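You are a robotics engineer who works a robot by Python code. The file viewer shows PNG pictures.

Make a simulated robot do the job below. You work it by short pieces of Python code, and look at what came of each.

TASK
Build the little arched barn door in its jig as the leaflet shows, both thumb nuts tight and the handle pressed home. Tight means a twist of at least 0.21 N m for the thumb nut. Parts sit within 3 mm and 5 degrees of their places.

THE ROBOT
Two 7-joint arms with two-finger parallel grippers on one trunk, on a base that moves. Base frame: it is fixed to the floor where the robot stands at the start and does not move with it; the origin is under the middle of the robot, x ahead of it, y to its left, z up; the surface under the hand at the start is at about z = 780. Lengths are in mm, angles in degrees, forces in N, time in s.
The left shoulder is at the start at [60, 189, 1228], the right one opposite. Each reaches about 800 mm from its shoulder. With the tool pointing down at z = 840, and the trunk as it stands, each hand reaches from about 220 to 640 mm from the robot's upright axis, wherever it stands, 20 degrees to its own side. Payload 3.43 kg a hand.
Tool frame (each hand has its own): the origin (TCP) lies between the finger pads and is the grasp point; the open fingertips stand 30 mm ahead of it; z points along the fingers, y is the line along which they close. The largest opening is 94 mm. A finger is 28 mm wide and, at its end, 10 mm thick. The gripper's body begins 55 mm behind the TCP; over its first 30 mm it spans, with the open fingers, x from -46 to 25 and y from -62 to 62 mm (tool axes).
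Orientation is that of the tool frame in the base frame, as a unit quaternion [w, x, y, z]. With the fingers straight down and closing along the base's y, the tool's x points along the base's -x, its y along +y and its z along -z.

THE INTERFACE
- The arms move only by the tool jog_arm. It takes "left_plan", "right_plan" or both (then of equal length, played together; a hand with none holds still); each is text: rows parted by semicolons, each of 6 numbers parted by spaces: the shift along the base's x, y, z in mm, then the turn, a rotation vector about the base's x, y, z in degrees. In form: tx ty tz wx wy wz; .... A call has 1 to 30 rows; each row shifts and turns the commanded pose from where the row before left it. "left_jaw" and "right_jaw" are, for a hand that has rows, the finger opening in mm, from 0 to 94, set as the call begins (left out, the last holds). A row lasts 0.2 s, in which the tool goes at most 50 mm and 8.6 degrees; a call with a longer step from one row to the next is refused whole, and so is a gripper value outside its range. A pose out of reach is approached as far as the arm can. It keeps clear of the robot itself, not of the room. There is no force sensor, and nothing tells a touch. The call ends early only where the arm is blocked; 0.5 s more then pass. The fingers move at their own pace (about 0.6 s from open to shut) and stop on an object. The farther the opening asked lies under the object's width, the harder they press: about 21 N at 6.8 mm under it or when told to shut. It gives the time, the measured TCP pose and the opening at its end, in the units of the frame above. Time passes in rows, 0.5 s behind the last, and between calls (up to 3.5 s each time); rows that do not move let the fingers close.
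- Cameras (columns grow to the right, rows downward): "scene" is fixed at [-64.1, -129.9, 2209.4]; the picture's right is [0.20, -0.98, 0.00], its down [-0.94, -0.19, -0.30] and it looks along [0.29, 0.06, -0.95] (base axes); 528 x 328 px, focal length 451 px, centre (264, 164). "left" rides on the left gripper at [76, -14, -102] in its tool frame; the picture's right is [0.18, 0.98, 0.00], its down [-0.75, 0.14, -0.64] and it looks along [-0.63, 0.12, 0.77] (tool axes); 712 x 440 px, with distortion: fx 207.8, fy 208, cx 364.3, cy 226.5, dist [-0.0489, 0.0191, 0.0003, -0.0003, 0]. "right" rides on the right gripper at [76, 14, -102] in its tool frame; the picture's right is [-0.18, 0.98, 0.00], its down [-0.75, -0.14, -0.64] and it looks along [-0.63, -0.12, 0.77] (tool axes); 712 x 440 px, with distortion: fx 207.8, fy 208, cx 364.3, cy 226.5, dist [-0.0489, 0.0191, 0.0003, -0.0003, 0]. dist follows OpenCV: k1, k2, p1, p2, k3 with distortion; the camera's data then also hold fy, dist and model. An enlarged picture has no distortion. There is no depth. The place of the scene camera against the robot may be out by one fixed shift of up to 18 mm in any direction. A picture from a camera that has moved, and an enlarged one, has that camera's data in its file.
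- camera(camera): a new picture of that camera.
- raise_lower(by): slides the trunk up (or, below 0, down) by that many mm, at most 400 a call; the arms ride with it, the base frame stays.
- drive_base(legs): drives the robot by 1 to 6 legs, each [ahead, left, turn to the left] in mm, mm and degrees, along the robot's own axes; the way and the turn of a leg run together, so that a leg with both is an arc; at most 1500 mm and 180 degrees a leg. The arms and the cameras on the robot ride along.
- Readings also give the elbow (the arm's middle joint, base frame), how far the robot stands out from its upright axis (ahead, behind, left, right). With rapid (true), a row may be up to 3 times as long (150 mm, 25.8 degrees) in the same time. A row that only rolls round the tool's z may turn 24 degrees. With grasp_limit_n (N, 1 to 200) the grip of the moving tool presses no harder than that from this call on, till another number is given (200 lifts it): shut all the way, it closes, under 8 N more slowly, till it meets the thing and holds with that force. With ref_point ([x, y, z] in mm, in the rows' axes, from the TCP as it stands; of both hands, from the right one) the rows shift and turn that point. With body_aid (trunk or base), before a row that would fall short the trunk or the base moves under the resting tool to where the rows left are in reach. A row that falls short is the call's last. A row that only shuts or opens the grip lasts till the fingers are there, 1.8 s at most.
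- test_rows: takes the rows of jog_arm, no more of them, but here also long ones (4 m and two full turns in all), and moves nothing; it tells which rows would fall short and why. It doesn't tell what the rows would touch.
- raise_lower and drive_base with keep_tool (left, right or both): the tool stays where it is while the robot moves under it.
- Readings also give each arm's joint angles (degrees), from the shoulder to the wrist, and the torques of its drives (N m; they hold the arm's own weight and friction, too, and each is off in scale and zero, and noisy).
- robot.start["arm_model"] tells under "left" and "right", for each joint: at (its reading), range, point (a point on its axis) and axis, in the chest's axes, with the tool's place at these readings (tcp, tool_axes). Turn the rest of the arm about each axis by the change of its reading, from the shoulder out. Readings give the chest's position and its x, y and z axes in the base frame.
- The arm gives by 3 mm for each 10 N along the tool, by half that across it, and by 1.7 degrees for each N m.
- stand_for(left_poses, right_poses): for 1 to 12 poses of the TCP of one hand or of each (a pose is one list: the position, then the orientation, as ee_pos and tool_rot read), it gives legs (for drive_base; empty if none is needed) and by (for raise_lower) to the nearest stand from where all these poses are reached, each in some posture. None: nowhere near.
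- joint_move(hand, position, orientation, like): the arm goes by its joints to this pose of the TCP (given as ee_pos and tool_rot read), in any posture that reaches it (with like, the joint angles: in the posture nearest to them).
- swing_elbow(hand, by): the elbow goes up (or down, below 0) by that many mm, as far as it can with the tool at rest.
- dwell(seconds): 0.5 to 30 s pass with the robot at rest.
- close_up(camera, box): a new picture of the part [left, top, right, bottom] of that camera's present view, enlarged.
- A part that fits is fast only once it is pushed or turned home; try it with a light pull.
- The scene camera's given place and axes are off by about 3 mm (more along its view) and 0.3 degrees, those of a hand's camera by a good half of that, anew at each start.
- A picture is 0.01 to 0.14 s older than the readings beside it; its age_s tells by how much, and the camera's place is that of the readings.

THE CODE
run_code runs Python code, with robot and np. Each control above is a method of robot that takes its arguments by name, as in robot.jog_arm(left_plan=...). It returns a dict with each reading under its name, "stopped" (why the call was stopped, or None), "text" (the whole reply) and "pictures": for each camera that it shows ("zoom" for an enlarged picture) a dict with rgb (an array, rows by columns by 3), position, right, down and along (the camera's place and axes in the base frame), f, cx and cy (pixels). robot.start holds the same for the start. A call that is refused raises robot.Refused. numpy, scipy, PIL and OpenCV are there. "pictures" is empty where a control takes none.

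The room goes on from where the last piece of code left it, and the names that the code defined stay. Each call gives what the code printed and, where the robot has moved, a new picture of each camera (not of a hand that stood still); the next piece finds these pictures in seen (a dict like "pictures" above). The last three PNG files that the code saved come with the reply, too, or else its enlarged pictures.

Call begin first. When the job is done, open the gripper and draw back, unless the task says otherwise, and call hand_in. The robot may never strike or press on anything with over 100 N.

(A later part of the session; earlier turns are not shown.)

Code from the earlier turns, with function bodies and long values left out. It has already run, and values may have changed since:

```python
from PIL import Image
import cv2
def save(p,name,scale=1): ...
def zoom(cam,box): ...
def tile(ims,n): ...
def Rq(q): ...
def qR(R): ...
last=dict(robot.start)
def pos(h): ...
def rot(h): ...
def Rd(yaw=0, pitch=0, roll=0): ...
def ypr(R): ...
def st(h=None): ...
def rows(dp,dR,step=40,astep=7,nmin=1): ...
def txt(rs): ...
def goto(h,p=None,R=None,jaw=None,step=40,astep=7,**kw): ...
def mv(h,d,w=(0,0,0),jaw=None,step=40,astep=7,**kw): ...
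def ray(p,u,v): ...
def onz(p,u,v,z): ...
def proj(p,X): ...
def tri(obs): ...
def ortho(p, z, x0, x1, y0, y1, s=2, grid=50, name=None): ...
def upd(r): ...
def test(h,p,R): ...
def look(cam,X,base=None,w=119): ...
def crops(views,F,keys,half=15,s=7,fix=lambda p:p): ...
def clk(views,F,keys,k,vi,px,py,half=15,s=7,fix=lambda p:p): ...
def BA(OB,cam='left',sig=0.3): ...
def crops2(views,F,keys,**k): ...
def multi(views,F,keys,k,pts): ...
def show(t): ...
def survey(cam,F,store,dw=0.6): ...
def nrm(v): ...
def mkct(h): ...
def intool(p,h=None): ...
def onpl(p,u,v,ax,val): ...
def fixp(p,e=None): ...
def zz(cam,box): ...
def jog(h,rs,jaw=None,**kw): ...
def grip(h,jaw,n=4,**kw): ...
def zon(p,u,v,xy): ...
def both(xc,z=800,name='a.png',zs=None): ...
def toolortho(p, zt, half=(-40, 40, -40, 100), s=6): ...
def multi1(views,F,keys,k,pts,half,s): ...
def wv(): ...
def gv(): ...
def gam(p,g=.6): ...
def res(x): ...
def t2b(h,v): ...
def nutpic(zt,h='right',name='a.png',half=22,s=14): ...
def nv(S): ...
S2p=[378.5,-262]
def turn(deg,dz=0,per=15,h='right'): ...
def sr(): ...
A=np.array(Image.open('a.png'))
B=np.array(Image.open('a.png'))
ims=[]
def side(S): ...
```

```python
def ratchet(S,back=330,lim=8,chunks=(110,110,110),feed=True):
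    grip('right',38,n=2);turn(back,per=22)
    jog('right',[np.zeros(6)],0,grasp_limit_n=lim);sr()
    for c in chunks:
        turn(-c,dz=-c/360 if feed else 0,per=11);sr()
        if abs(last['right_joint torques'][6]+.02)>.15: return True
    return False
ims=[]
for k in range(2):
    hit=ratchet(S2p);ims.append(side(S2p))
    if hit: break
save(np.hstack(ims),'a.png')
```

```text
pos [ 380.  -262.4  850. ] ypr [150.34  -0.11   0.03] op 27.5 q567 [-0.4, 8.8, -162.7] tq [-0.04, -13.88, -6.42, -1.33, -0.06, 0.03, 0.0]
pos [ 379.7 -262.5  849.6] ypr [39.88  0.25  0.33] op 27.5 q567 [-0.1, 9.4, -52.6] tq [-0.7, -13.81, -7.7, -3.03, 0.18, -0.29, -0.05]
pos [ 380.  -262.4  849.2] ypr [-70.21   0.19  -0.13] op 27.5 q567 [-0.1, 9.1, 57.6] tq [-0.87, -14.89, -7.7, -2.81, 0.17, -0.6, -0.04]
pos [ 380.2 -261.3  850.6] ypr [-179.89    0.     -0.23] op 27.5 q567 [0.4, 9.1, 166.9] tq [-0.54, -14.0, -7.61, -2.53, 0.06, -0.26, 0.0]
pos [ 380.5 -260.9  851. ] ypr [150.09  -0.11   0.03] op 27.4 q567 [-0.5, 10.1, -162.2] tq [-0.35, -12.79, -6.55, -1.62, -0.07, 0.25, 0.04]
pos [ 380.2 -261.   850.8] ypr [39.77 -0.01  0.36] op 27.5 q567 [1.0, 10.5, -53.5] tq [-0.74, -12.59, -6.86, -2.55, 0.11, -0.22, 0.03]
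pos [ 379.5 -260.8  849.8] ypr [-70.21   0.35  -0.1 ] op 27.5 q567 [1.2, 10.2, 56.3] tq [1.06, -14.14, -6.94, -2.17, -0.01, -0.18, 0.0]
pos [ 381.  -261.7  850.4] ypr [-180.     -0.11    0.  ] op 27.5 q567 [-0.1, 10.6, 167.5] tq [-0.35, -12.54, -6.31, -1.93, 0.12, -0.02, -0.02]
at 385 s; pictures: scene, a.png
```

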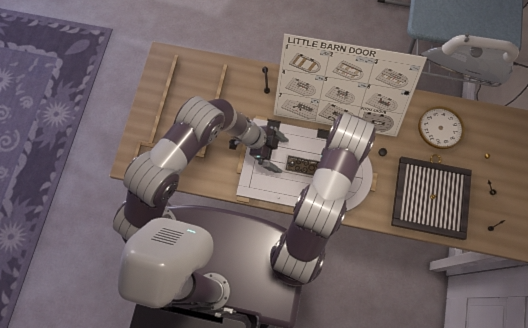

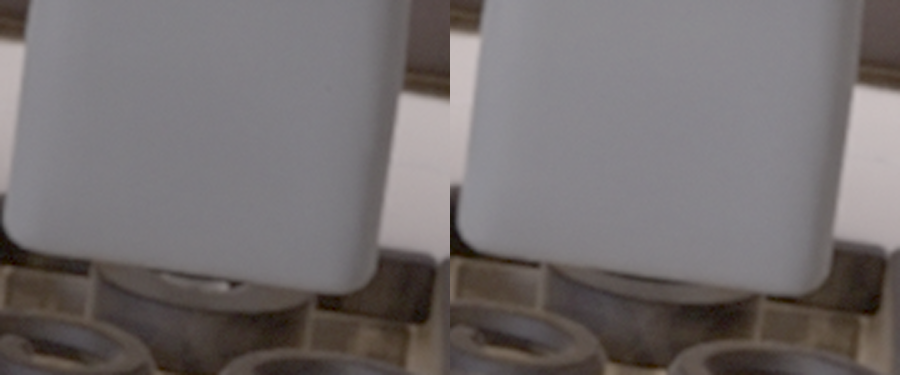

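```python
print(last['robot x, y, heading'],last['chest position'],last['trunk travel left (down, up)']);st()
grip('right',38,n=2);turn(270,per=22);sr();a=side(S2p)
turn(60,per=22);sr()
save(a,'a.png',2)
```

```text
[-2.7, 1.3, -0.3] [0.2, -0.3, 1146.3] [-718.0, 272.0]
left pos [388.2 -81.4 864.4] ypr [-90.22 -35.15   0.15] open 93.8 q [-24.6, 32.8, 44.2, 85.8, 88.9, 31.5, -149.5] tq [0.2, -12.35, -7.95, -1.7, 0.25, 0.48, -0.07]
right pos [ 381.  -261.7  850.4] ypr [-180.     -0.11    0.  ] open 27.5 q [12.6, 33.5, 30.8, 105.1, -0.1, 10.6, 167.5] tq [-0.35, -12.54, -6.31, -1.93, 0.12, -0.02, -0.02]
pos [ 378.6 -261.6  849.8] ypr [90.32 -0.16  0.32] op 38.5 q567 [0.4, 11.4, -103.5] tq [-0.61, -13.79, -6.79, -1.67, -0.08, -0.04, 0.03]
pos [ 378.8 -261.8  850. ] ypr [150.34  -0.47   0.01] op 38.5 q567 [-0.2, 11.6, -162.8] tq [-0.25, -13.38, -7.03, -1.98, 0.09, -0.01, 0.01]
at 390 s; pictures: scene, right, a.png
```

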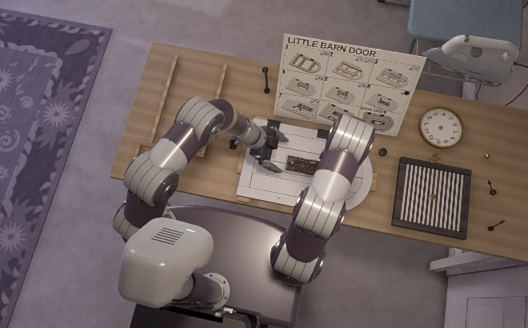

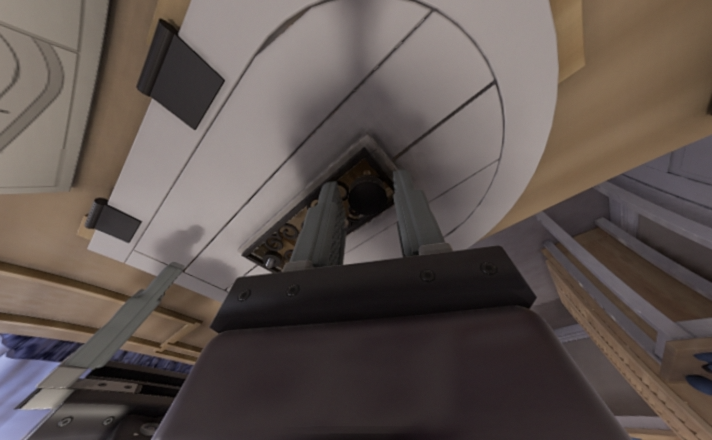

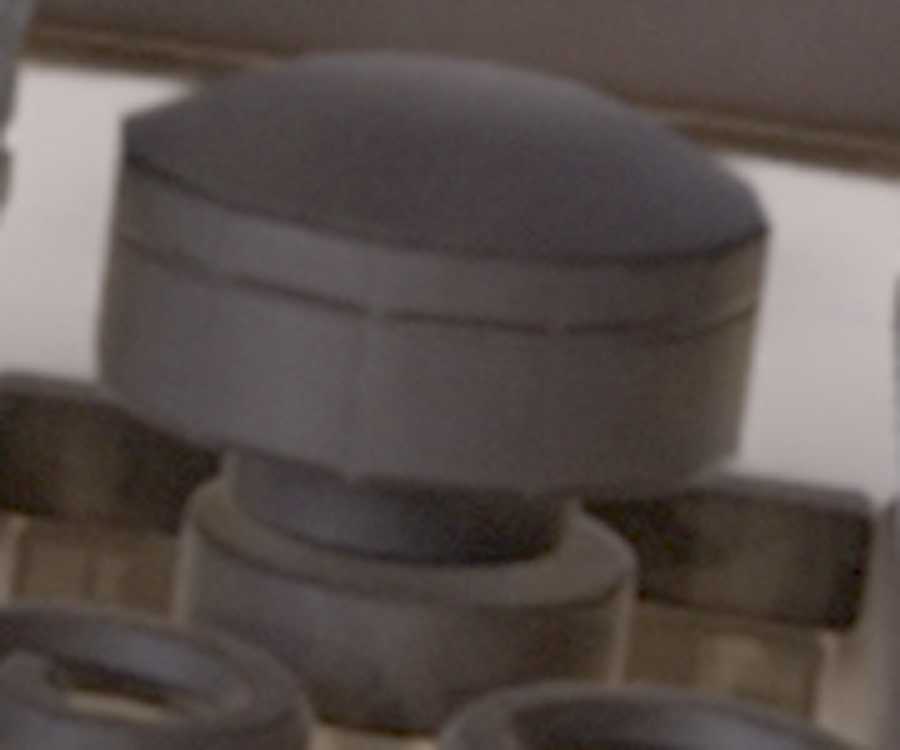

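```python
mv('right',[1,0,0]);jog('right',[np.zeros(6)],0,grasp_limit_n=8);sr()
for i in range(11):
    turn(-30,dz=-.08,per=8);sr()
    if abs(last['right_joint torques'][6]+.02)>.15: break
p=zz('right',[310,150,429,224]);save(gam(toolortho(p,21,(-22,22,-22,26),s=14)),'a.png');save(side(S2p),'b.png',2)
```

```text
pos [ 380.  -261.3  850.5] ypr [150.2   -0.22   0.06] op 27.4 q567 [-0.5, 11.4, -162.3] tq [-1.1, -13.46, -7.6, -2.78, 0.02, -0.22, 0.04]
pos [ 380.7 -261.7  849.8] ypr [120.     0.02   0.26] op 27.1 q567 [-0.7, 11.7, -132.0] tq [-0.87, -13.73, -7.95, -3.05, 0.24, -0.44, -0.03]
pos [ 380.3 -261.9  849.8] ypr [90.16  0.24  0.24] op 27.1 q567 [-1.7, 11.5, -101.1] tq [-1.05, -14.18, -8.07, -3.05, 0.17, -0.41, -0.01]
pos [ 379.9 -262.   849.8] ypr [60.16  0.14  0.21] op 27.4 q567 [-0.1, 11.6, -72.6] tq [-0.84, -14.79, -8.35, -3.55, 0.0, -0.81, 0.06]
pos [ 379.8 -261.6  849.6] ypr [30.02  0.    0.  ] op 27.4 q567 [-0.1, 11.0, -42.6] tq [-0.77, -14.24, -7.73, -2.86, 0.24, -0.41, -0.15]
pos [ 380.4 -261.6  849.5] ypr [0.34 0.46 0.23] op 27.5 q567 [0.8, 11.8, -13.8] tq [0.17, -14.24, -8.35, -3.32, 0.05, -0.57, 0.02]
pos [ 380.3 -261.7  849.4] ypr [-29.91   0.25   0.05] op 27.5 q567 [0.7, 11.2, 16.5] tq [-0.76, -13.7, -8.02, -3.15, 0.16, -0.4, 0.04]
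pos [ 380.3 -261.9  849.3] ypr [-60.     0.14  -0.21] op 27.5 q567 [-0.1, 11.3, 47.5] tq [-0.84, -13.88, -7.92, -3.25, 0.06, -0.42, 0.03]
pos [ 380.1 -261.9  849.3] ypr [-90.     0.16   0.  ] op 27.5 q567 [0.0, 11.1, 77.3] tq [-1.13, -14.6, -8.65, -3.65, 0.14, -0.82, 0.01]
pos [ 381.1 -261.5  848.2] ypr [-119.84   -0.34   -0.33] op 27.3 q567 [-1.1, 11.6, 108.6] tq [-1.42, -14.27, -8.92, -4.21, 0.19, -0.82, -0.05]
pos [ 381.  -261.4  848.1] ypr [-149.73   -0.24   -0.42] op 27.3 q567 [0.1, 11.7, 137.0] tq [-0.18, -14.29, -9.07, -4.47, 0.01, -0.84, -0.01]
pos [ 381.3 -261.2  848.1] ypr [-180.     -0.23    0.  ] op 27.2 q567 [-0.6, 11.5, 168.0] tq [-0.03, -14.65, -9.02, -4.32, -0.01, -0.98, 0.03]
at 407 s; pictures: scene, right, a.png, b.png
```

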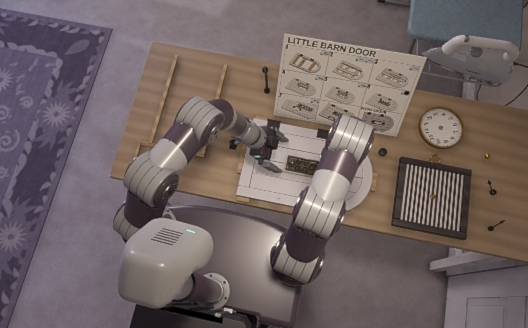

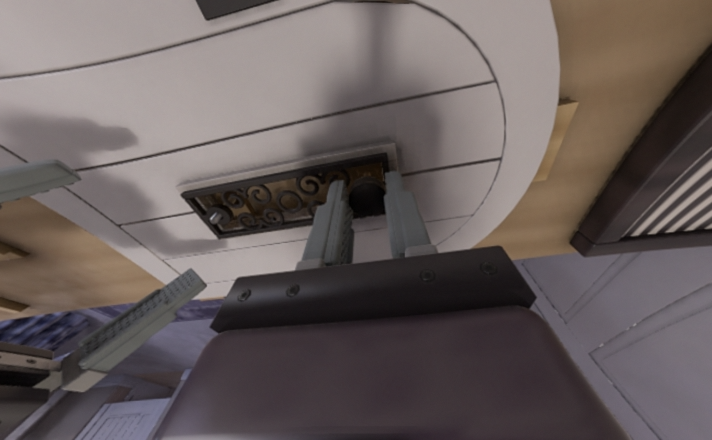

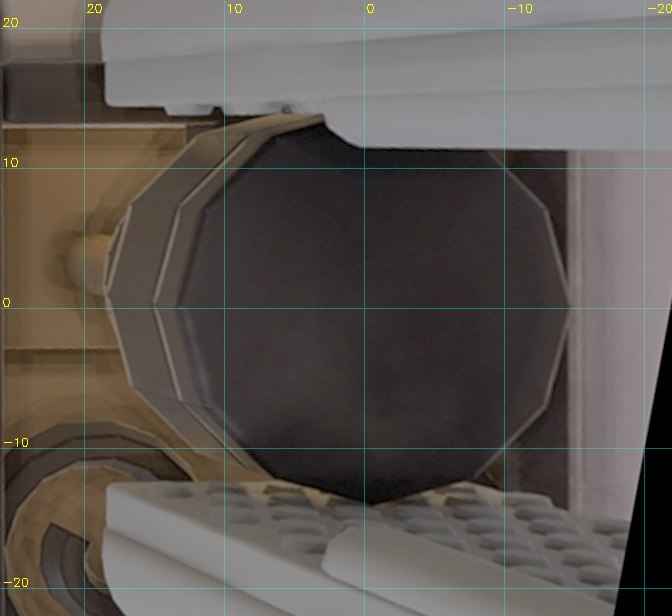

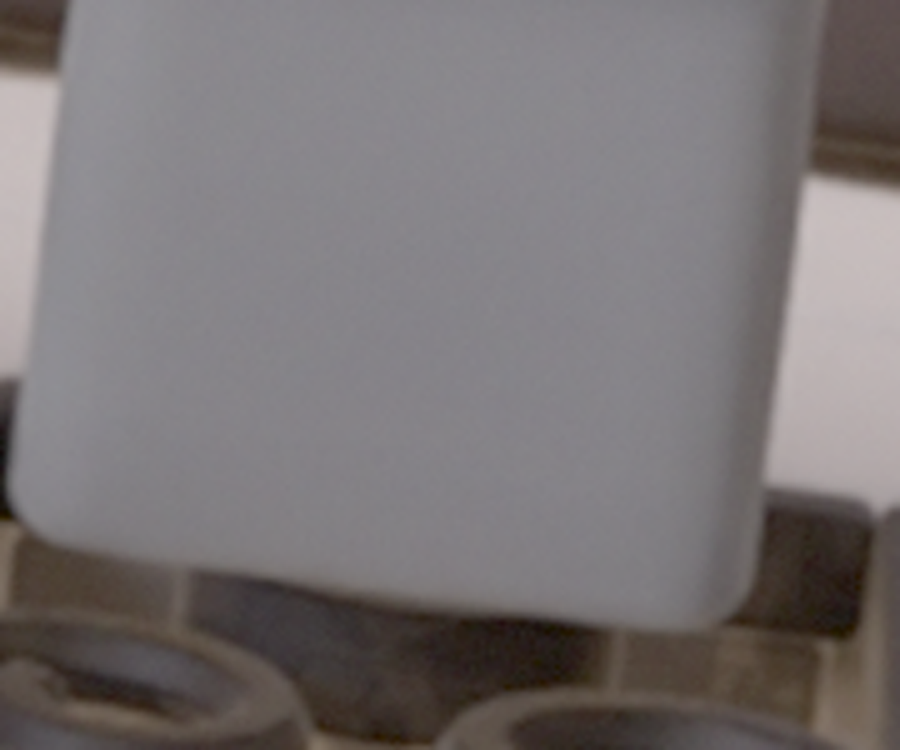

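```python
grip('right',38,n=2);mv('right',[-1.2,0,0]);turn(255,per=22);a=side(S2p);turn(60,per=22);sr()
jog('right',[np.zeros(6)],0,grasp_limit_n=8);sr()
for i in range(15):
    turn(-20,dz=-.05,per=7);sr()
    if abs(last['right_joint torques'][6]+.02)>.15: break
p=zz('right',[310,150,429,224]);save(gam(toolortho(p,21,(-22,22,-22,26),s=14)),'a.png');save(a,'b.png',2)
```

```text
pos [ 380.9 -261.2  848.1] ypr [135.44  -0.21   0.09] op 38.0 q567 [0.3, 11.8, -148.5] tq [-0.29, -12.98, -6.9, -2.17, 0.05, -0.08, -0.03]
pos [ 380.6 -261.   848.2] ypr [135.08  -0.27   0.24] op 27.5 q567 [-0.7, 11.7, -146.9] tq [0.26, -12.52, -6.53, -1.61, 0.06, 0.19, -0.07]
pos [ 380.7 -261.   848.2] ypr [115.16  -0.23   0.28] op 27.2 q567 [0.6, 12.0, -128.4] tq [0.87, -12.7, -7.15, -1.99, -0.21, 0.15, 0.04]
pos [ 380.8 -261.3  848.1] ypr [95.11 -0.33  0.15] op 27.4 q567 [1.0, 11.9, -108.9] tq [-0.15, -12.72, -6.46, -1.39, -0.06, 0.15, 0.0]
pos [ 380.8 -261.3  848.1] ypr [75.21 -0.21  0.27] op 27.4 q567 [0.8, 11.6, -88.7] tq [-0.1, -12.66, -6.47, -1.2, 0.15, 0.28, 0.04]
pos [ 380.8 -261.3  848. ] ypr [55.28 -0.26  0.25] op 27.4 q567 [1.2, 11.5, -69.2] tq [-0.12, -12.43, -6.39, -1.02, 0.13, 0.34, 0.06]
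pos [ 380.8 -261.4  848. ] ypr [35.06 -0.1   0.33] op 27.4 q567 [1.4, 11.2, -49.3] tq [-0.15, -12.4, -6.36, -0.97, 0.17, 0.38, 0.07]
pos [ 380.5 -261.6  847.9] ypr [15.29 -0.05  0.34] op 27.7 q567 [1.6, 11.5, -29.8] tq [0.01, -13.59, -8.17, -3.32, 0.05, -0.35, 0.03]
pos [ 381.2 -261.4  847.8] ypr [-4.7   0.23  0.11] op 26.9 q567 [0.2, 11.6, -8.2] tq [-0.2, -13.39, -6.61, -1.57, 0.05, 0.02, 0.05]
pos [ 380.9 -261.4  847.7] ypr [-24.71   0.05   0.22] op 27.6 q567 [1.1, 11.2, 11.0] tq [-0.78, -12.82, -7.1, -2.08, 0.15, 0.09, 0.06]
pos [ 380.6 -261.3  847.8] ypr [-44.77   0.11  -0.04] op 27.6 q567 [0.3, 11.1, 31.7] tq [0.75, -12.83, -7.01, -1.94, 0.0, 0.15, 0.04]
pos [ 379.4 -263.7  848.9] ypr [-64.93   0.06   0.1 ] op 27.2 q567 [-0.2, 10.8, 52.5] tq [-0.12, -13.16, -7.1, -1.87, -0.2, 0.11, 0.13]
pos [ 379.1 -263.7  848.8] ypr [-84.89   0.07   0.25] op 27.1 q567 [0.1, 10.6, 72.1] tq [-0.52, -13.52, -7.38, -1.89, -0.07, 0.0, 0.07]
pos [ 379.2 -263.3  848.8] ypr [-104.86    0.25    0.05] op 27.9 q567 [1.3, 10.8, 90.8] tq [-0.44, -13.87, -8.01, -2.89, 0.16, -0.4, 0.01]
pos [ 380.6 -261.4  847.1] ypr [-124.72   -0.2    -0.11] op 27.2 q567 [-0.6, 11.2, 112.8] tq [-0.19, -13.23, -6.35, -1.03, -0.03, 0.16, 0.02]
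pos [ 380.5 -261.7  847.6] ypr [-145.09   -0.07   -0.14] op 28.0 q567 [0.2, 11.1, 132.0] tq [-0.36, -12.83, -6.36, -1.29, 0.14, 0.31, 0.06]
pos [ 379.1 -262.7  847.3] ypr [-164.83   -0.14    0.21] op 27.5 q567 [-1.5, 10.9, 153.8] tq [-0.34, -12.5, -6.88, -1.63, 0.07, 0.2, 0.04]
at 431 s; pictures: scene, right, a.png, b.png
```

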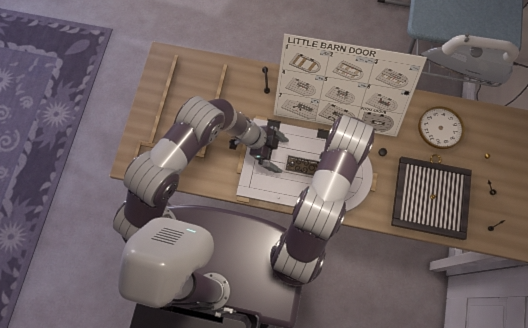

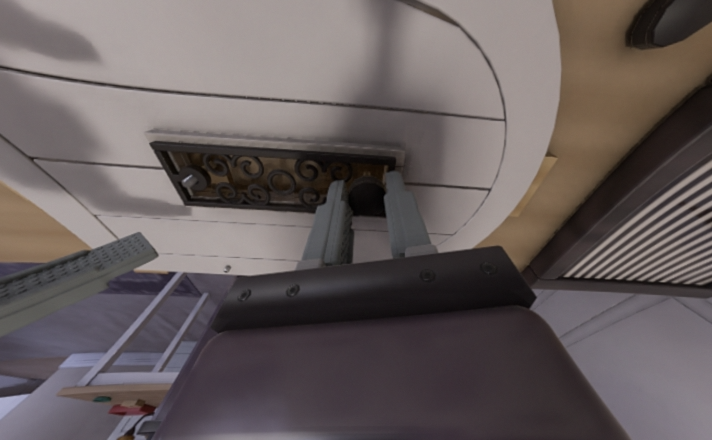

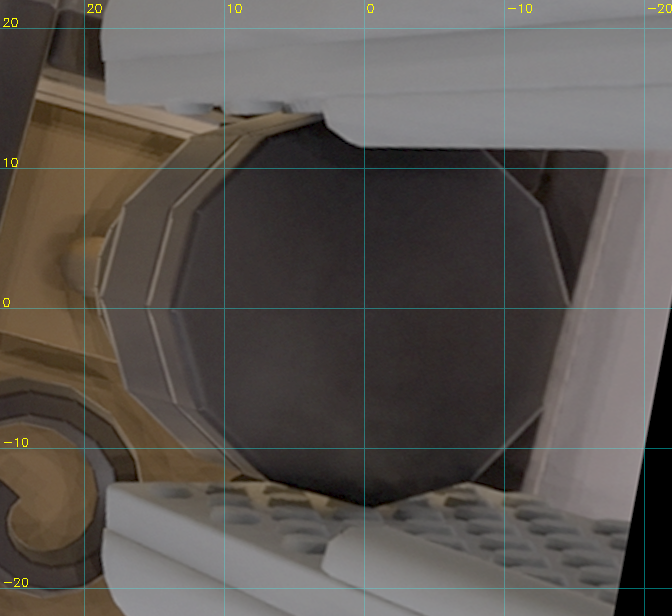

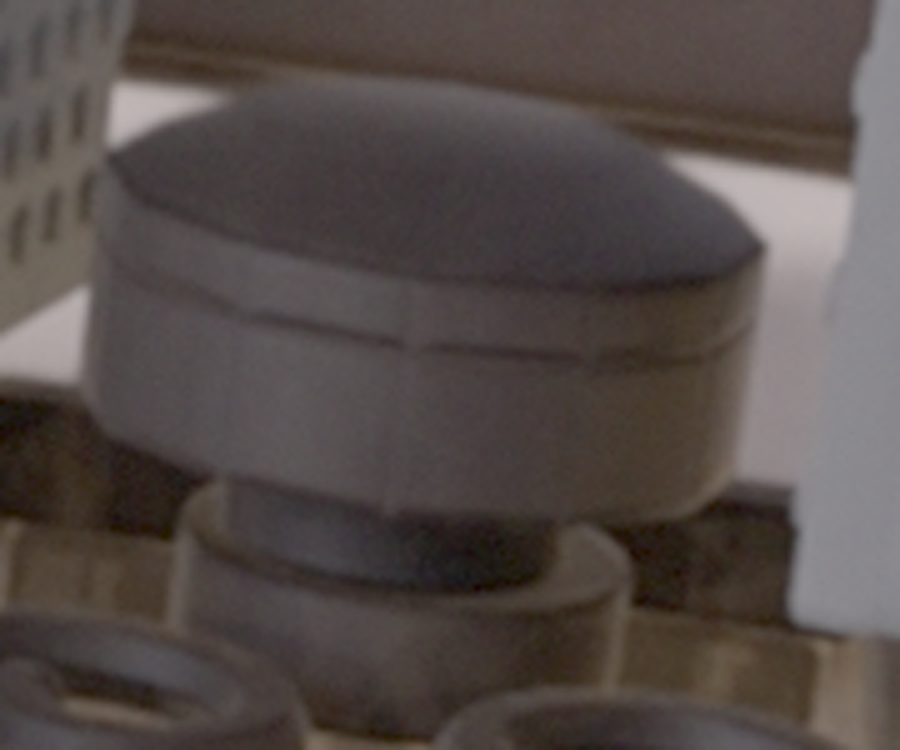

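```python
def nutang(zt=20.5):
    p=zz('right',[310,150,429,224]);s=14
    q=intool(p);M=np.array([[0,1,0],[1,0,0],[0,0,-1.]])
    for a in('position','right','down','along'): q[a]=M@q[a]
    im=ortho(q,-zt,-22,22,-22,22,s,0)
    g=cv2.GaussianBlur(np.sqrt(im.astype(np.float32).mean(2)),(0,0),2)
    gx=-cv2.Sobel(g,cv2.CV_32F,1,0);gy=-cv2.Sobel(g,cv2.CV_32F,0,1)
    yy,xx=np.mgrid[:g.shape[0],:g.shape[1]];X=22-xx/s;Y=22-yy/s
    r=np.hypot(X,Y);th=np.arctan2(gy,gx);rad=np.abs(np.cos(th-np.arctan2(Y,X)))
    m=(r>11.5)&(r<18.5)&(np.abs(Y)<9.5)&(rad>.93)&((X>0)|(r<15.3))
    z=np.sum((gx**2+gy**2)[m]**.75*np.exp(12j*th[m]))/np.sum((gx**2+gy**2)[m]**.75)
    a=np.degrees(np.angle(z))/12   # flat normal from tool x toward tool y
    return a,(ypr(rot('right'))[0]-a)%30,abs(z),im
print(nutang()[:3])
grip('right',38,n=2);a,w,_,im=nutang();print(a,w,_)
y0=ypr(rot('right'))[0]
turn((90+((w+15)%30-15))-y0,per=22);sr();print(nutang()[:3])
def tq7(n=4):
    v=[]
    for i in range(n):
        upd(robot.dwell(seconds=.5));v.append(last['right_joint torques'][6])
    return np.round(v,2)
print('free',tq7())
jog('right',[np.zeros(6)],0,grasp_limit_n=200);sr();print(nutang()[:3],tq7(2))
for i in range(8):
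    turn(-4,per=2);t=last['right_joint torques'][6];print('yaw %.1f op %.1f'%(ypr(rot('right'))[0],last['right_opening']),np.round(nutang()[:3],2),t,tq7(2))
    if t>.3: break
```

```text
(np.float32(14.52087), np.float64(0.6530016158770877), np.float32(0.6593327))
14.561691 0.6121805404376346 0.6553958
pos [ 379.  -261.8  846. ] ypr [90.65 -0.08 -0.08] op 38.1 q567 [0.4, 11.1, -103.7] tq [0.04, -13.72, -6.89, -1.83, -0.11, -0.04, 0.03]
(np.float32(0.009092444), np.float64(0.6392835987304295), np.float32(0.67440015))
free [ 0.02 -0.02 -0.03 -0.01]
pos [ 379.2 -261.9  846.1] ypr [90.49 -0.16 -0.  ] op 27.0 q567 [0.7, 11.0, -103.8] tq [-0.28, -13.01, -6.3, -1.16, 0.05, 0.13, -0.04]
(np.float32(0.009574589), np.float64(0.4766677042636047), np.float32(0.7045983)) [-0.02 -0.01]
yaw 86.7 op 27.0 [ 0.1  26.58  0.7 ] 0.11 [0.08 0.03]
yaw 82.7 op 27.0 [-0.61 23.32  0.68] 0.11 [0.01 0.02]
yaw 79.0 op 27.1 [-1.53 20.57  0.69] 0.09 [ 0.11 -0.01]
yaw 74.9 op 27.0 [-3.69 18.58  0.67] 0.16 [0.06 0.  ]
yaw 70.9 op 27.0 [-3.44 14.32  0.66] 0.16 [0.05 0.09]
yaw 66.7 op 27.0 [-3.73 10.47  0.67] 0.15 [0.05 0.05]
yaw 62.9 op 27.0 [-3.88  6.81  0.67] 0.15 [0.1  0.03]
yaw 59.1 op 27.0 [-4.76  3.83  0.67] 0.17 [0.16 0.09]
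at 451 s; pictures: scene, right, 873_zoom.png, 877_zoom.png, 881_zoom.png
```

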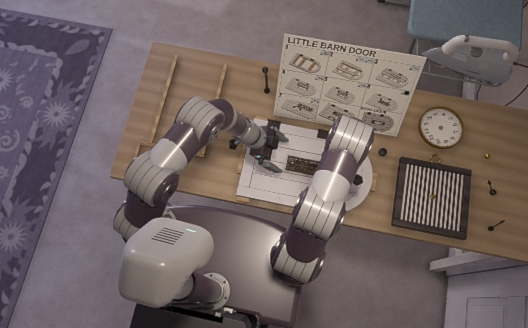

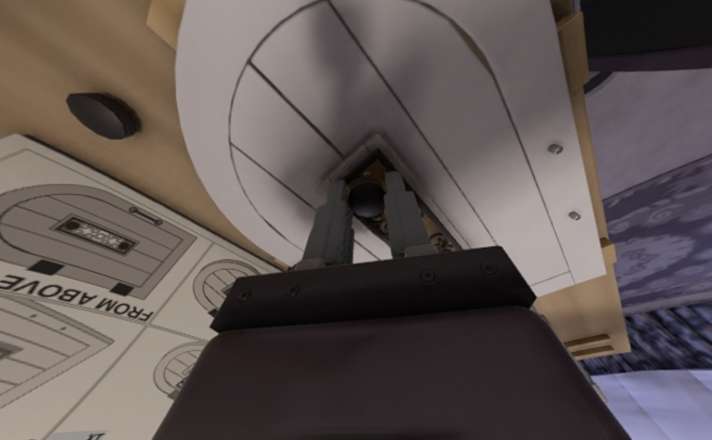

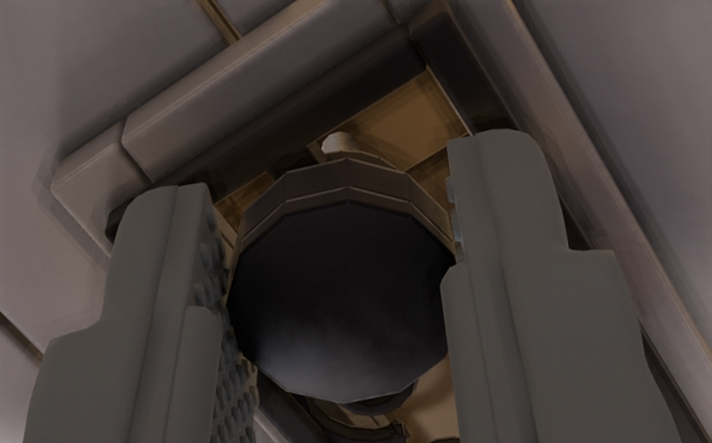

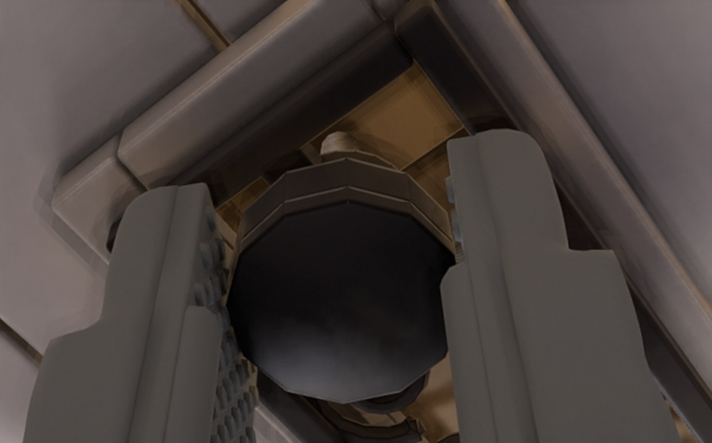

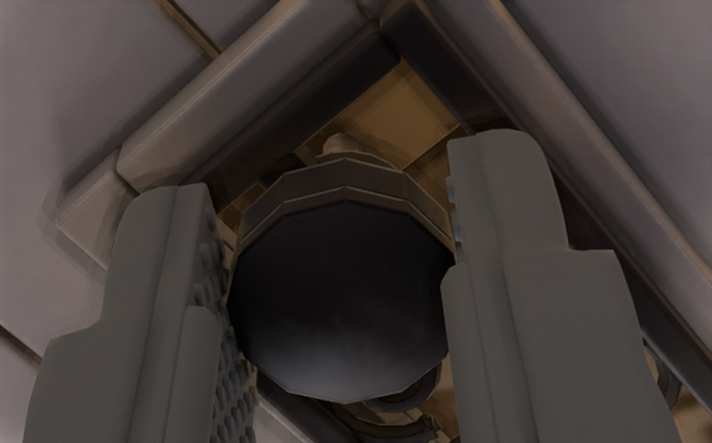

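```python
def tighten(n,stepd=6,stop=.33):
    prev=None;tot=0
    for i in range(n):
        turn(-stepd,per=3);t=last['right_joint torques'][6];a,w,c,im=nutang()
        if prev is not None: tot+=(w-prev+15)%30-15
        prev=w
        print('yaw %.1f op %.1f slip %.1f nutturn %.1f'%(ypr(rot('right'))[0],last['right_opening'],a,tot),'tq',last['right_joint torques'],pos('right'))
        if t>stop: break
    save(gam(im),'a.png')
tighten(12)
```

```text
yaw 53.0 op 27.2 slip -5.8 nutturn 0.0 tq [-0.18, -13.25, -6.23, -1.0, 0.21, 0.17, 0.13] [ 379.6 -262.1  846.1]
yaw 46.9 op 27.2 slip -5.7 nutturn -6.1 tq [0.19, -13.38, -6.91, -1.55, 0.26, 0.35, 0.14] [ 379.6 -262.1  846.1]
yaw 41.0 op 27.2 slip -6.3 nutturn -11.4 tq [-0.09, -12.76, -6.54, -1.45, 0.22, 0.29, 0.16] [ 379.6 -262.2  846.1]
yaw 34.7 op 27.2 slip -7.1 nutturn -17.0 tq [-0.97, -13.9, -8.18, -2.74, 0.11, -0.03, 0.07] [ 379.5 -262.4  846.1]
yaw 28.8 op 27.4 slip -12.4 nutturn -17.5 tq [-0.12, -14.77, -8.81, -2.94, 0.26, -0.02, 0.1] [ 379.  -262.5  846.4]
yaw 22.5 op 27.3 slip 11.5 nutturn -17.8 tq [-0.43, -11.12, -5.89, -1.47, 0.14, 0.21, -0.01] [ 379.  -262.5  846.7]
yaw 16.8 op 27.3 slip 5.9 nutturn -17.8 tq [-0.18, -12.54, -6.64, -1.51, 0.2, 0.15, 0.04] [ 378.8 -262.7  846.6]
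yaw 10.8 op 27.0 slip -0.1 nutturn -17.9 tq [-0.81, -13.06, -7.48, -2.69, 0.3, -0.14, 0.05] [ 379.6 -262.3  847.3]
yaw 4.8 op 26.9 slip -3.6 nutturn -20.4 tq [0.06, -13.28, -6.59, -1.55, 0.2, 0.08, 0.15] [ 379.7 -262.4  847.3]
yaw -1.4 op 26.9 slip -8.0 nutturn -22.1 tq [-0.72, -12.86, -5.98, -0.84, 0.31, 0.39, 0.2] [ 379.8 -262.3  847.3]
yaw -7.2 op 26.9 slip -11.0 nutturn -24.9 tq [-1.31, -12.64, -6.06, -0.97, 0.39, 0.39, 0.17] [ 379.2 -261.2  847. ]
yaw -13.2 op 26.9 slip -12.3 nutturn -29.7 tq [-0.28, -13.06, -6.47, -1.2, 0.21, 0.19, 0.21] [ 379.1 -261.2  847. ]
at 461 s; pictures: scene, right, a.png
```

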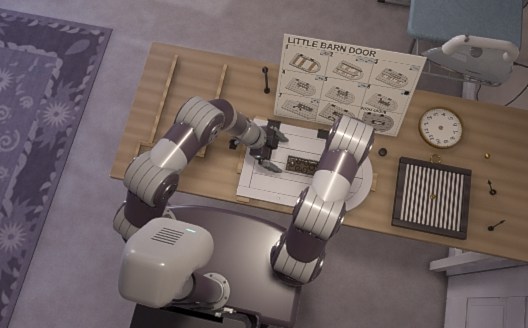

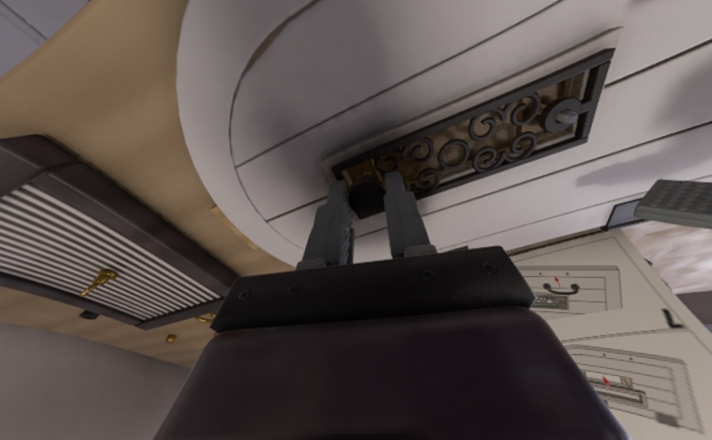

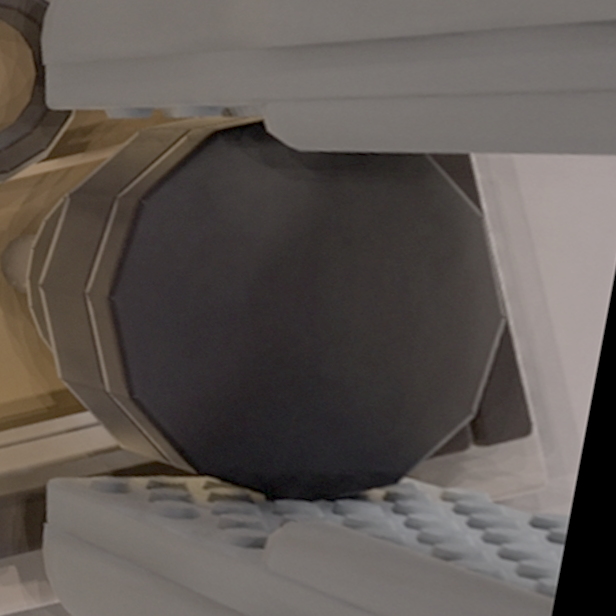

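```python
def nutctr(im,s=14,half=22):
    # fit a 12-gon to the far edge; returns picture for a look
    return im
def regrip(ytarget,shift=(0,0,0)):
    grip('right',38,n=2);a,w,_,im=nutang();y0=ypr(rot('right'))[0]
    yt=ytarget+((w-ytarget+15)%30-15)
    turn(yt-y0,per=22)
    if np.any(shift): mv('right',shift)
    a,w,_,im=nutang();save(gam(toolortho(zz('right',[310,150,429,224]),20.5,(-24,24,-22,26),s=14)),'b.png');sr();return w
w=regrip(90);print(w)
```

```text
pos [ 380.4 -260.6  847.7] ypr [88.7  -0.32  0.  ] op 37.7 q567 [1.2, 11.3, -102.7] tq [-0.5, -13.43, -7.02, -1.8, -0.07, -0.04, 0.01]
28.591262308340006
at 463 s; pictures: scene, right, b.png
```

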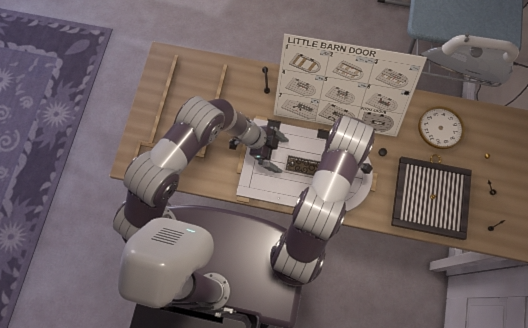

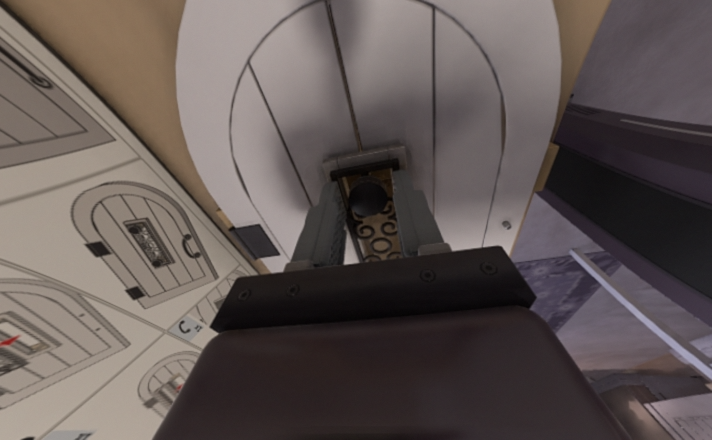

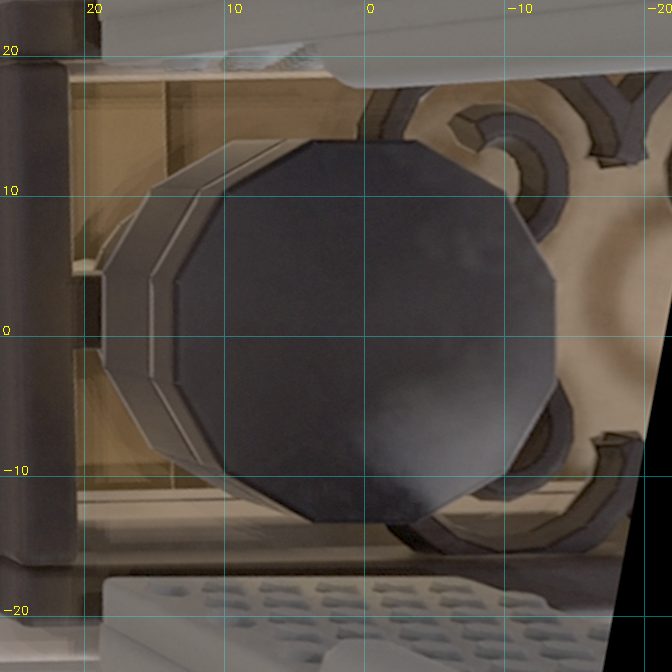

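```python
mv('right',[0,0,-.8]);grip('right',0,n=2,grasp_limit_n=200);sr()
def tighten(n,stepd=6,per=3,stop=.4):
    prev=nutang()[1];tot=0
    for i in range(n):
        turn(-stepd,per=per);t=last['right_joint torques'][6];a,w,c,im=nutang()
        tot+=(w-prev+25)%30-25
        prev=w
        print('yaw %.1f op %.1f slip %.1f nutturn %.1f'%(ypr(rot('right'))[0],last['right_opening'],a,tot),'tq',last['right_joint torques'],pos('right'))
        if t>stop: break
    save(gam(im),'a.png')
tighten(10,15,15)
```

```text
pos [ 379.5 -263.   846.4] ypr [88.54 -0.32  0.17] op 27.0 q567 [1.4, 11.3, -102.9] tq [0.03, -13.64, -7.01, -1.93, 0.08, -0.2, -0.06]
yaw 74.1 op 27.0 slip -11.2 nutturn -3.4 tq [-0.11, -13.37, -6.79, -1.64, 0.05, 0.0, 0.2] [ 379.6 -262.7  846.4]
yaw 59.0 op 27.0 slip -14.0 nutturn -15.7 tq [0.2, -13.56, -6.58, -1.41, 0.24, 0.12, 0.1] [ 379.9 -262.5  846.4]
yaw 44.2 op 27.1 slip 13.5 nutturn -28.0 tq [0.69, -12.98, -5.75, -0.43, 0.23, 0.45, 0.21] [ 378.9 -261.7  845.4]
yaw 29.0 op 27.4 slip 0.0 nutturn -29.7 tq [-0.3, -12.7, -6.47, -1.36, 0.17, 0.25, 0.15] [ 378.5 -262.2  845.4]
yaw 13.7 op 27.1 slip 14.9 nutturn -29.9 tq [-0.18, -12.73, -6.49, -1.35, 0.19, 0.25, 0.12] [ 379.1 -262.   846.3]
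yaw -0.8 op 26.9 slip 4.9 nutturn -34.4 tq [-1.12, -12.31, -6.33, -1.34, 0.29, 0.21, 0.23] [ 379.5 -261.9  846.2]
yaw -16.2 op 27.2 slip -9.9 nutturn -34.9 tq [-1.18, -12.65, -6.66, -1.66, 0.41, 0.28, 0.21] [ 379.  -261.7  846.2]
yaw -31.3 op 27.0 slip 5.4 nutturn -35.4 tq [-1.33, -13.09, -6.72, -1.85, 0.17, -0.02, 0.09] [ 379.  -261.5  846.4]
yaw -46.3 op 26.7 slip -8.3 nutturn -36.7 tq [-0.53, -13.22, -7.69, -2.69, 0.29, -0.18, 0.1] [ 379.  -260.8  845.7]
yaw -60.8 op 27.2 slip 9.4 nutturn -38.8 tq [-0.31, -13.0, -7.67, -3.0, 0.12, -0.26, 0.22] [ 379.3 -261.1  845.7]
at 471 s; pictures: scene, right, a.png
```

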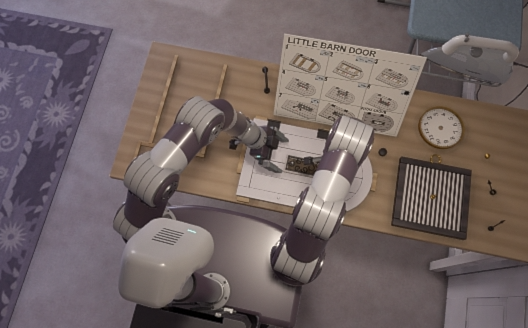

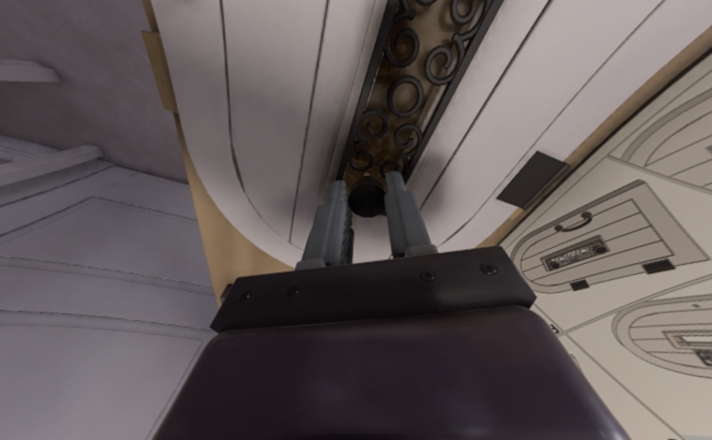

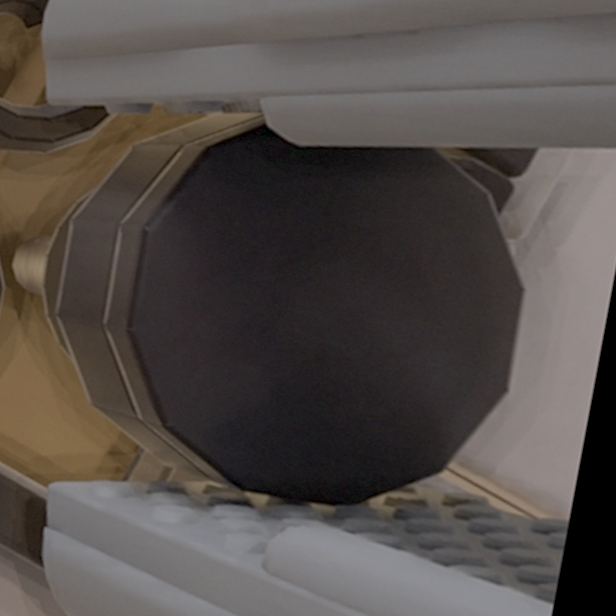

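```python
for k in range(3):
    w=regrip(90);grip('right',0,n=2,grasp_limit_n=200);print('w',w)
    tighten(3,12,12)
```

```text
pos [ 378.9 -261.4  847.1] ypr [80.18  0.03  0.32] op 38.2 q567 [-0.1, 11.8, -92.8] tq [-0.58, -13.71, -6.91, -1.83, -0.02, -0.07, -0.02]
w 20.106969282627063
yaw 68.5 op 27.4 slip -11.0 nutturn -0.5 tq [-0.18, -14.23, -7.83, -2.91, 0.01, -0.55, 0.23] [ 378.8 -261.6  847.2]
yaw 56.1 op 27.3 slip 6.8 nutturn -0.7 tq [0.04, -13.53, -8.4, -3.49, 0.08, -0.45, 0.07] [ 379.  -261.3  847.2]
yaw 44.6 op 26.7 slip -4.7 nutturn -0.8 tq [-0.89, -13.43, -8.07, -3.08, 0.15, -0.33, 0.12] [ 378.5 -262.4  846.8]
pos [ 379.9 -261.1  845.7] ypr [79.29 -0.2   0.43] op 37.7 q567 [0.6, 12.0, -92.6] tq [-0.32, -13.53, -6.82, -1.76, -0.06, -0.05, 0.03]
w 19.24116105784816
yaw 67.7 op 27.3 slip -11.4 nutturn -0.4 tq [-0.18, -12.7, -6.39, -1.28, 0.17, 0.4, 0.15] [ 380.  -260.7  845.6]
yaw 55.0 op 27.3 slip 6.6 nutturn -0.9 tq [-0.96, -12.63, -7.37, -2.37, 0.08, 0.07, 0.07] [ 379.7 -261.5  845.6]
yaw 43.4 op 26.8 slip -5.1 nutturn -0.9 tq [-0.35, -12.42, -7.02, -2.2, 0.16, -0.05, 0.11] [ 380.2 -260.8  845.4]
pos [ 378.9 -260.3  846.2] ypr [78.48 -0.13  0.34] op 38.1 q567 [0.8, 11.7, -92.0] tq [-0.59, -13.04, -6.9, -1.99, -0.06, -0.05, 0.01]
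w 18.58232637763041
yaw 66.6 op 27.8 slip -11.5 nutturn -0.6 tq [0.01, -12.37, -6.71, -1.43, 0.26, 0.34, 0.13] [ 378.8 -262.2  845.6]
yaw 54.4 op 27.3 slip 6.7 nutturn -1.0 tq [0.32, -13.94, -6.93, -1.21, 0.02, 0.27, 0.08] [ 378.9 -262.   845.7]
yaw 42.8 op 26.9 slip -5.0 nutturn -0.8 tq [-0.84, -13.39, -7.56, -2.38, 0.16, -0.08, 0.14] [ 379.8 -262.6  846.4]
at 484 s; pictures: scene, right, b.png, a.png
```

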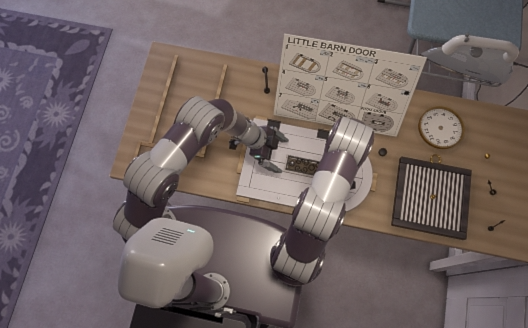

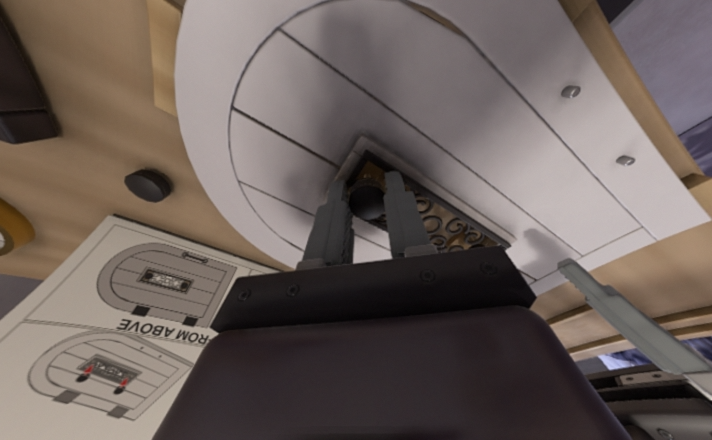

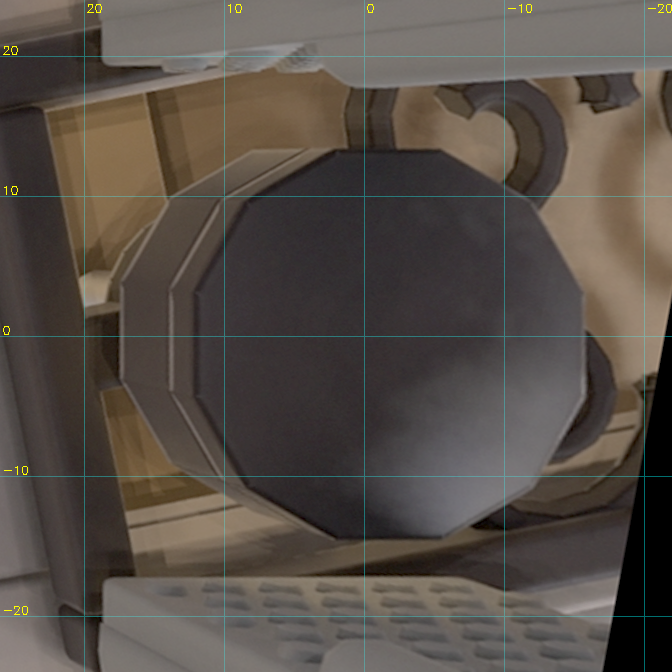

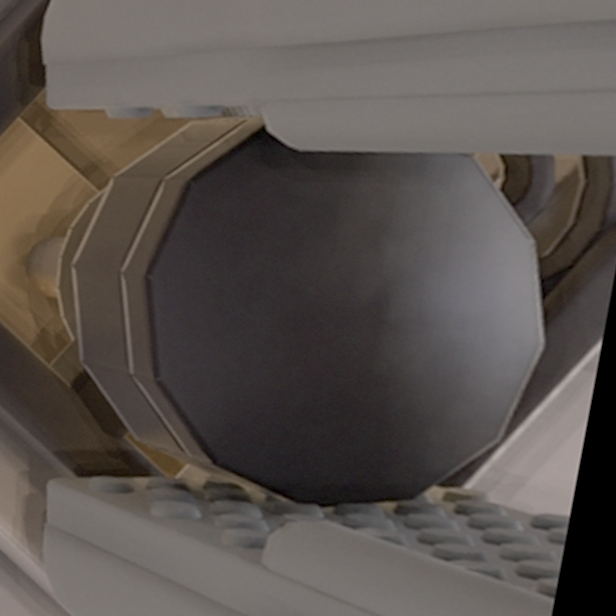

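```python
w=regrip(90,shift=t2b('right',[0,0,0]));print(w)
mv('right',t2b('right',[-1,0,0])+[0,0,.8]);grip('right',0,n=2,grasp_limit_n=200)
tighten(5,22,22)
grip('right',40,n=2);print(nutang()[:3]);sr()
```

```text
pos [ 381.3 -262.1  845.2] ypr [78.39 -0.13  0.34] op 37.5 q567 [0.3, 12.2, -91.1] tq [-0.67, -12.71, -7.24, -2.33, 0.0, 0.08, 0.03]
18.34870050192214
yaw 56.2 op 27.2 slip 9.2 nutturn -0.9 tq [-0.08, -13.45, -6.93, -1.54, 0.19, 0.0, 0.1] [ 378.9 -260.7  847. ]
yaw 34.2 op 27.0 slip -12.9 nutturn -0.8 tq [0.05, -12.41, -6.41, -1.35, 0.25, 0.33, 0.13] [ 379.1 -260.7  847. ]
yaw 12.0 op 27.5 slip -1.0 nutturn -4.9 tq [-1.08, -12.95, -6.02, -0.61, 0.26, 0.37, 0.15] [ 379.1 -260.8  847. ]
yaw -9.8 op 27.0 slip 8.3 nutturn -6.0 tq [-1.18, -12.26, -6.13, -0.98, 0.43, 0.48, 0.27] [ 379.1 -260.9  846.9]
yaw -31.7 op 27.5 slip -12.1 nutturn -7.4 tq [-1.47, -13.0, -7.35, -2.16, 0.39, 0.0, 0.17] [ 378.6 -260.5  846.8]
(np.float32(-12.5636835), np.float64(10.625620111300591), np.float32(0.6709472))
pos [ 380.3 -262.   847.2] ypr [-31.94  -0.11   0.03] op 40.3 q567 [0.0, 11.1, 19.3] tq [-0.17, -13.22, -7.12, -1.92, 0.09, 0.02, -0.07]
at 491 s; pictures: scene, right, b.png, a.png
```

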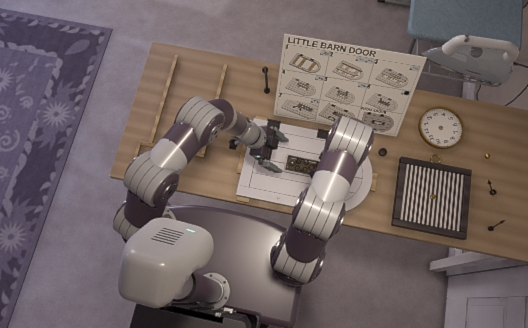

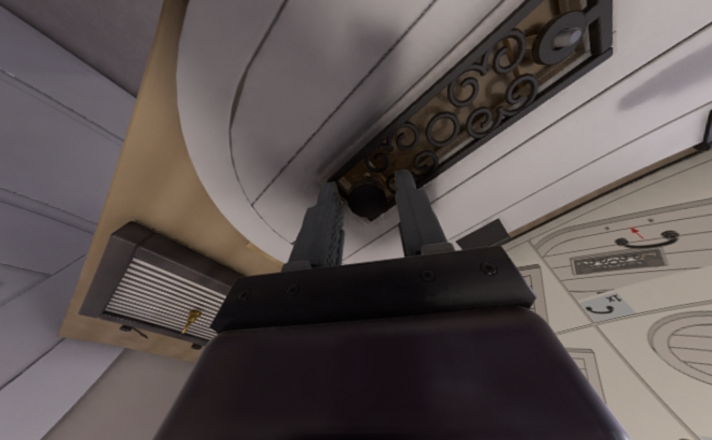

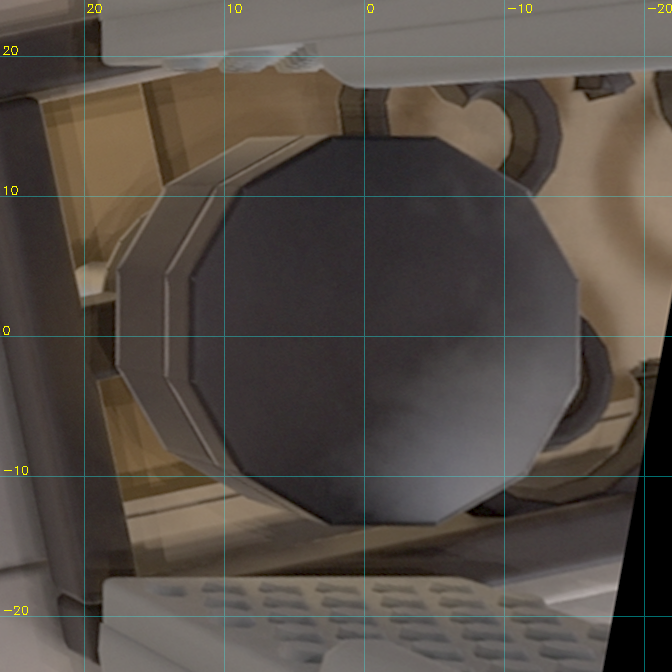

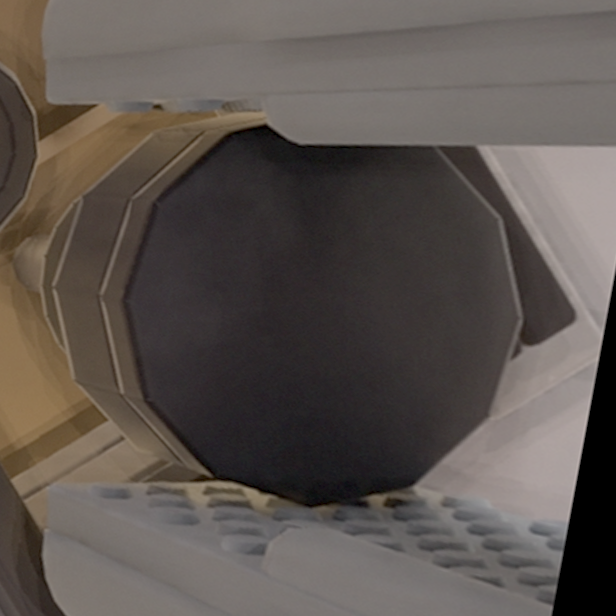

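```python
mv('right',[0,0,50],step=12,jaw=50)
goto('left',[392,50,864],Rd(-90,-35),step=25);st('left')
goto('right',[484.9,-419.5,880],Rd(81),step=30,astep=8)
mv('right',[0,0,-35],step=10);upd(robot.dwell(seconds=.5));sr()
p=look('right',[484.9,-419.5,795]);save(gam(toolortho(p,pos('right')[2]-795.3,(-22,22,-22,26),s=14)),'a.png')
```

```text
left pos [394.5  49.7 865.5] ypr [-90.19 -35.23   0.06] open 93.8 q [-3.4, 26.8, 46.5, 92.4, 73.9, 36.8, -156.1] tq [-0.24, -11.39, -7.4, -1.28, 0.09, 0.51, -0.06]
pos [ 484.6 -419.   843.7] ypr [80.92 -0.14  0.34] op 50.4 q567 [0.0, 39.5, -109.3] tq [-0.19, -17.9, -9.25, -4.17, 0.01, 0.01, -0.01]
at 500 s; pictures: scene, right, left, a.png
```

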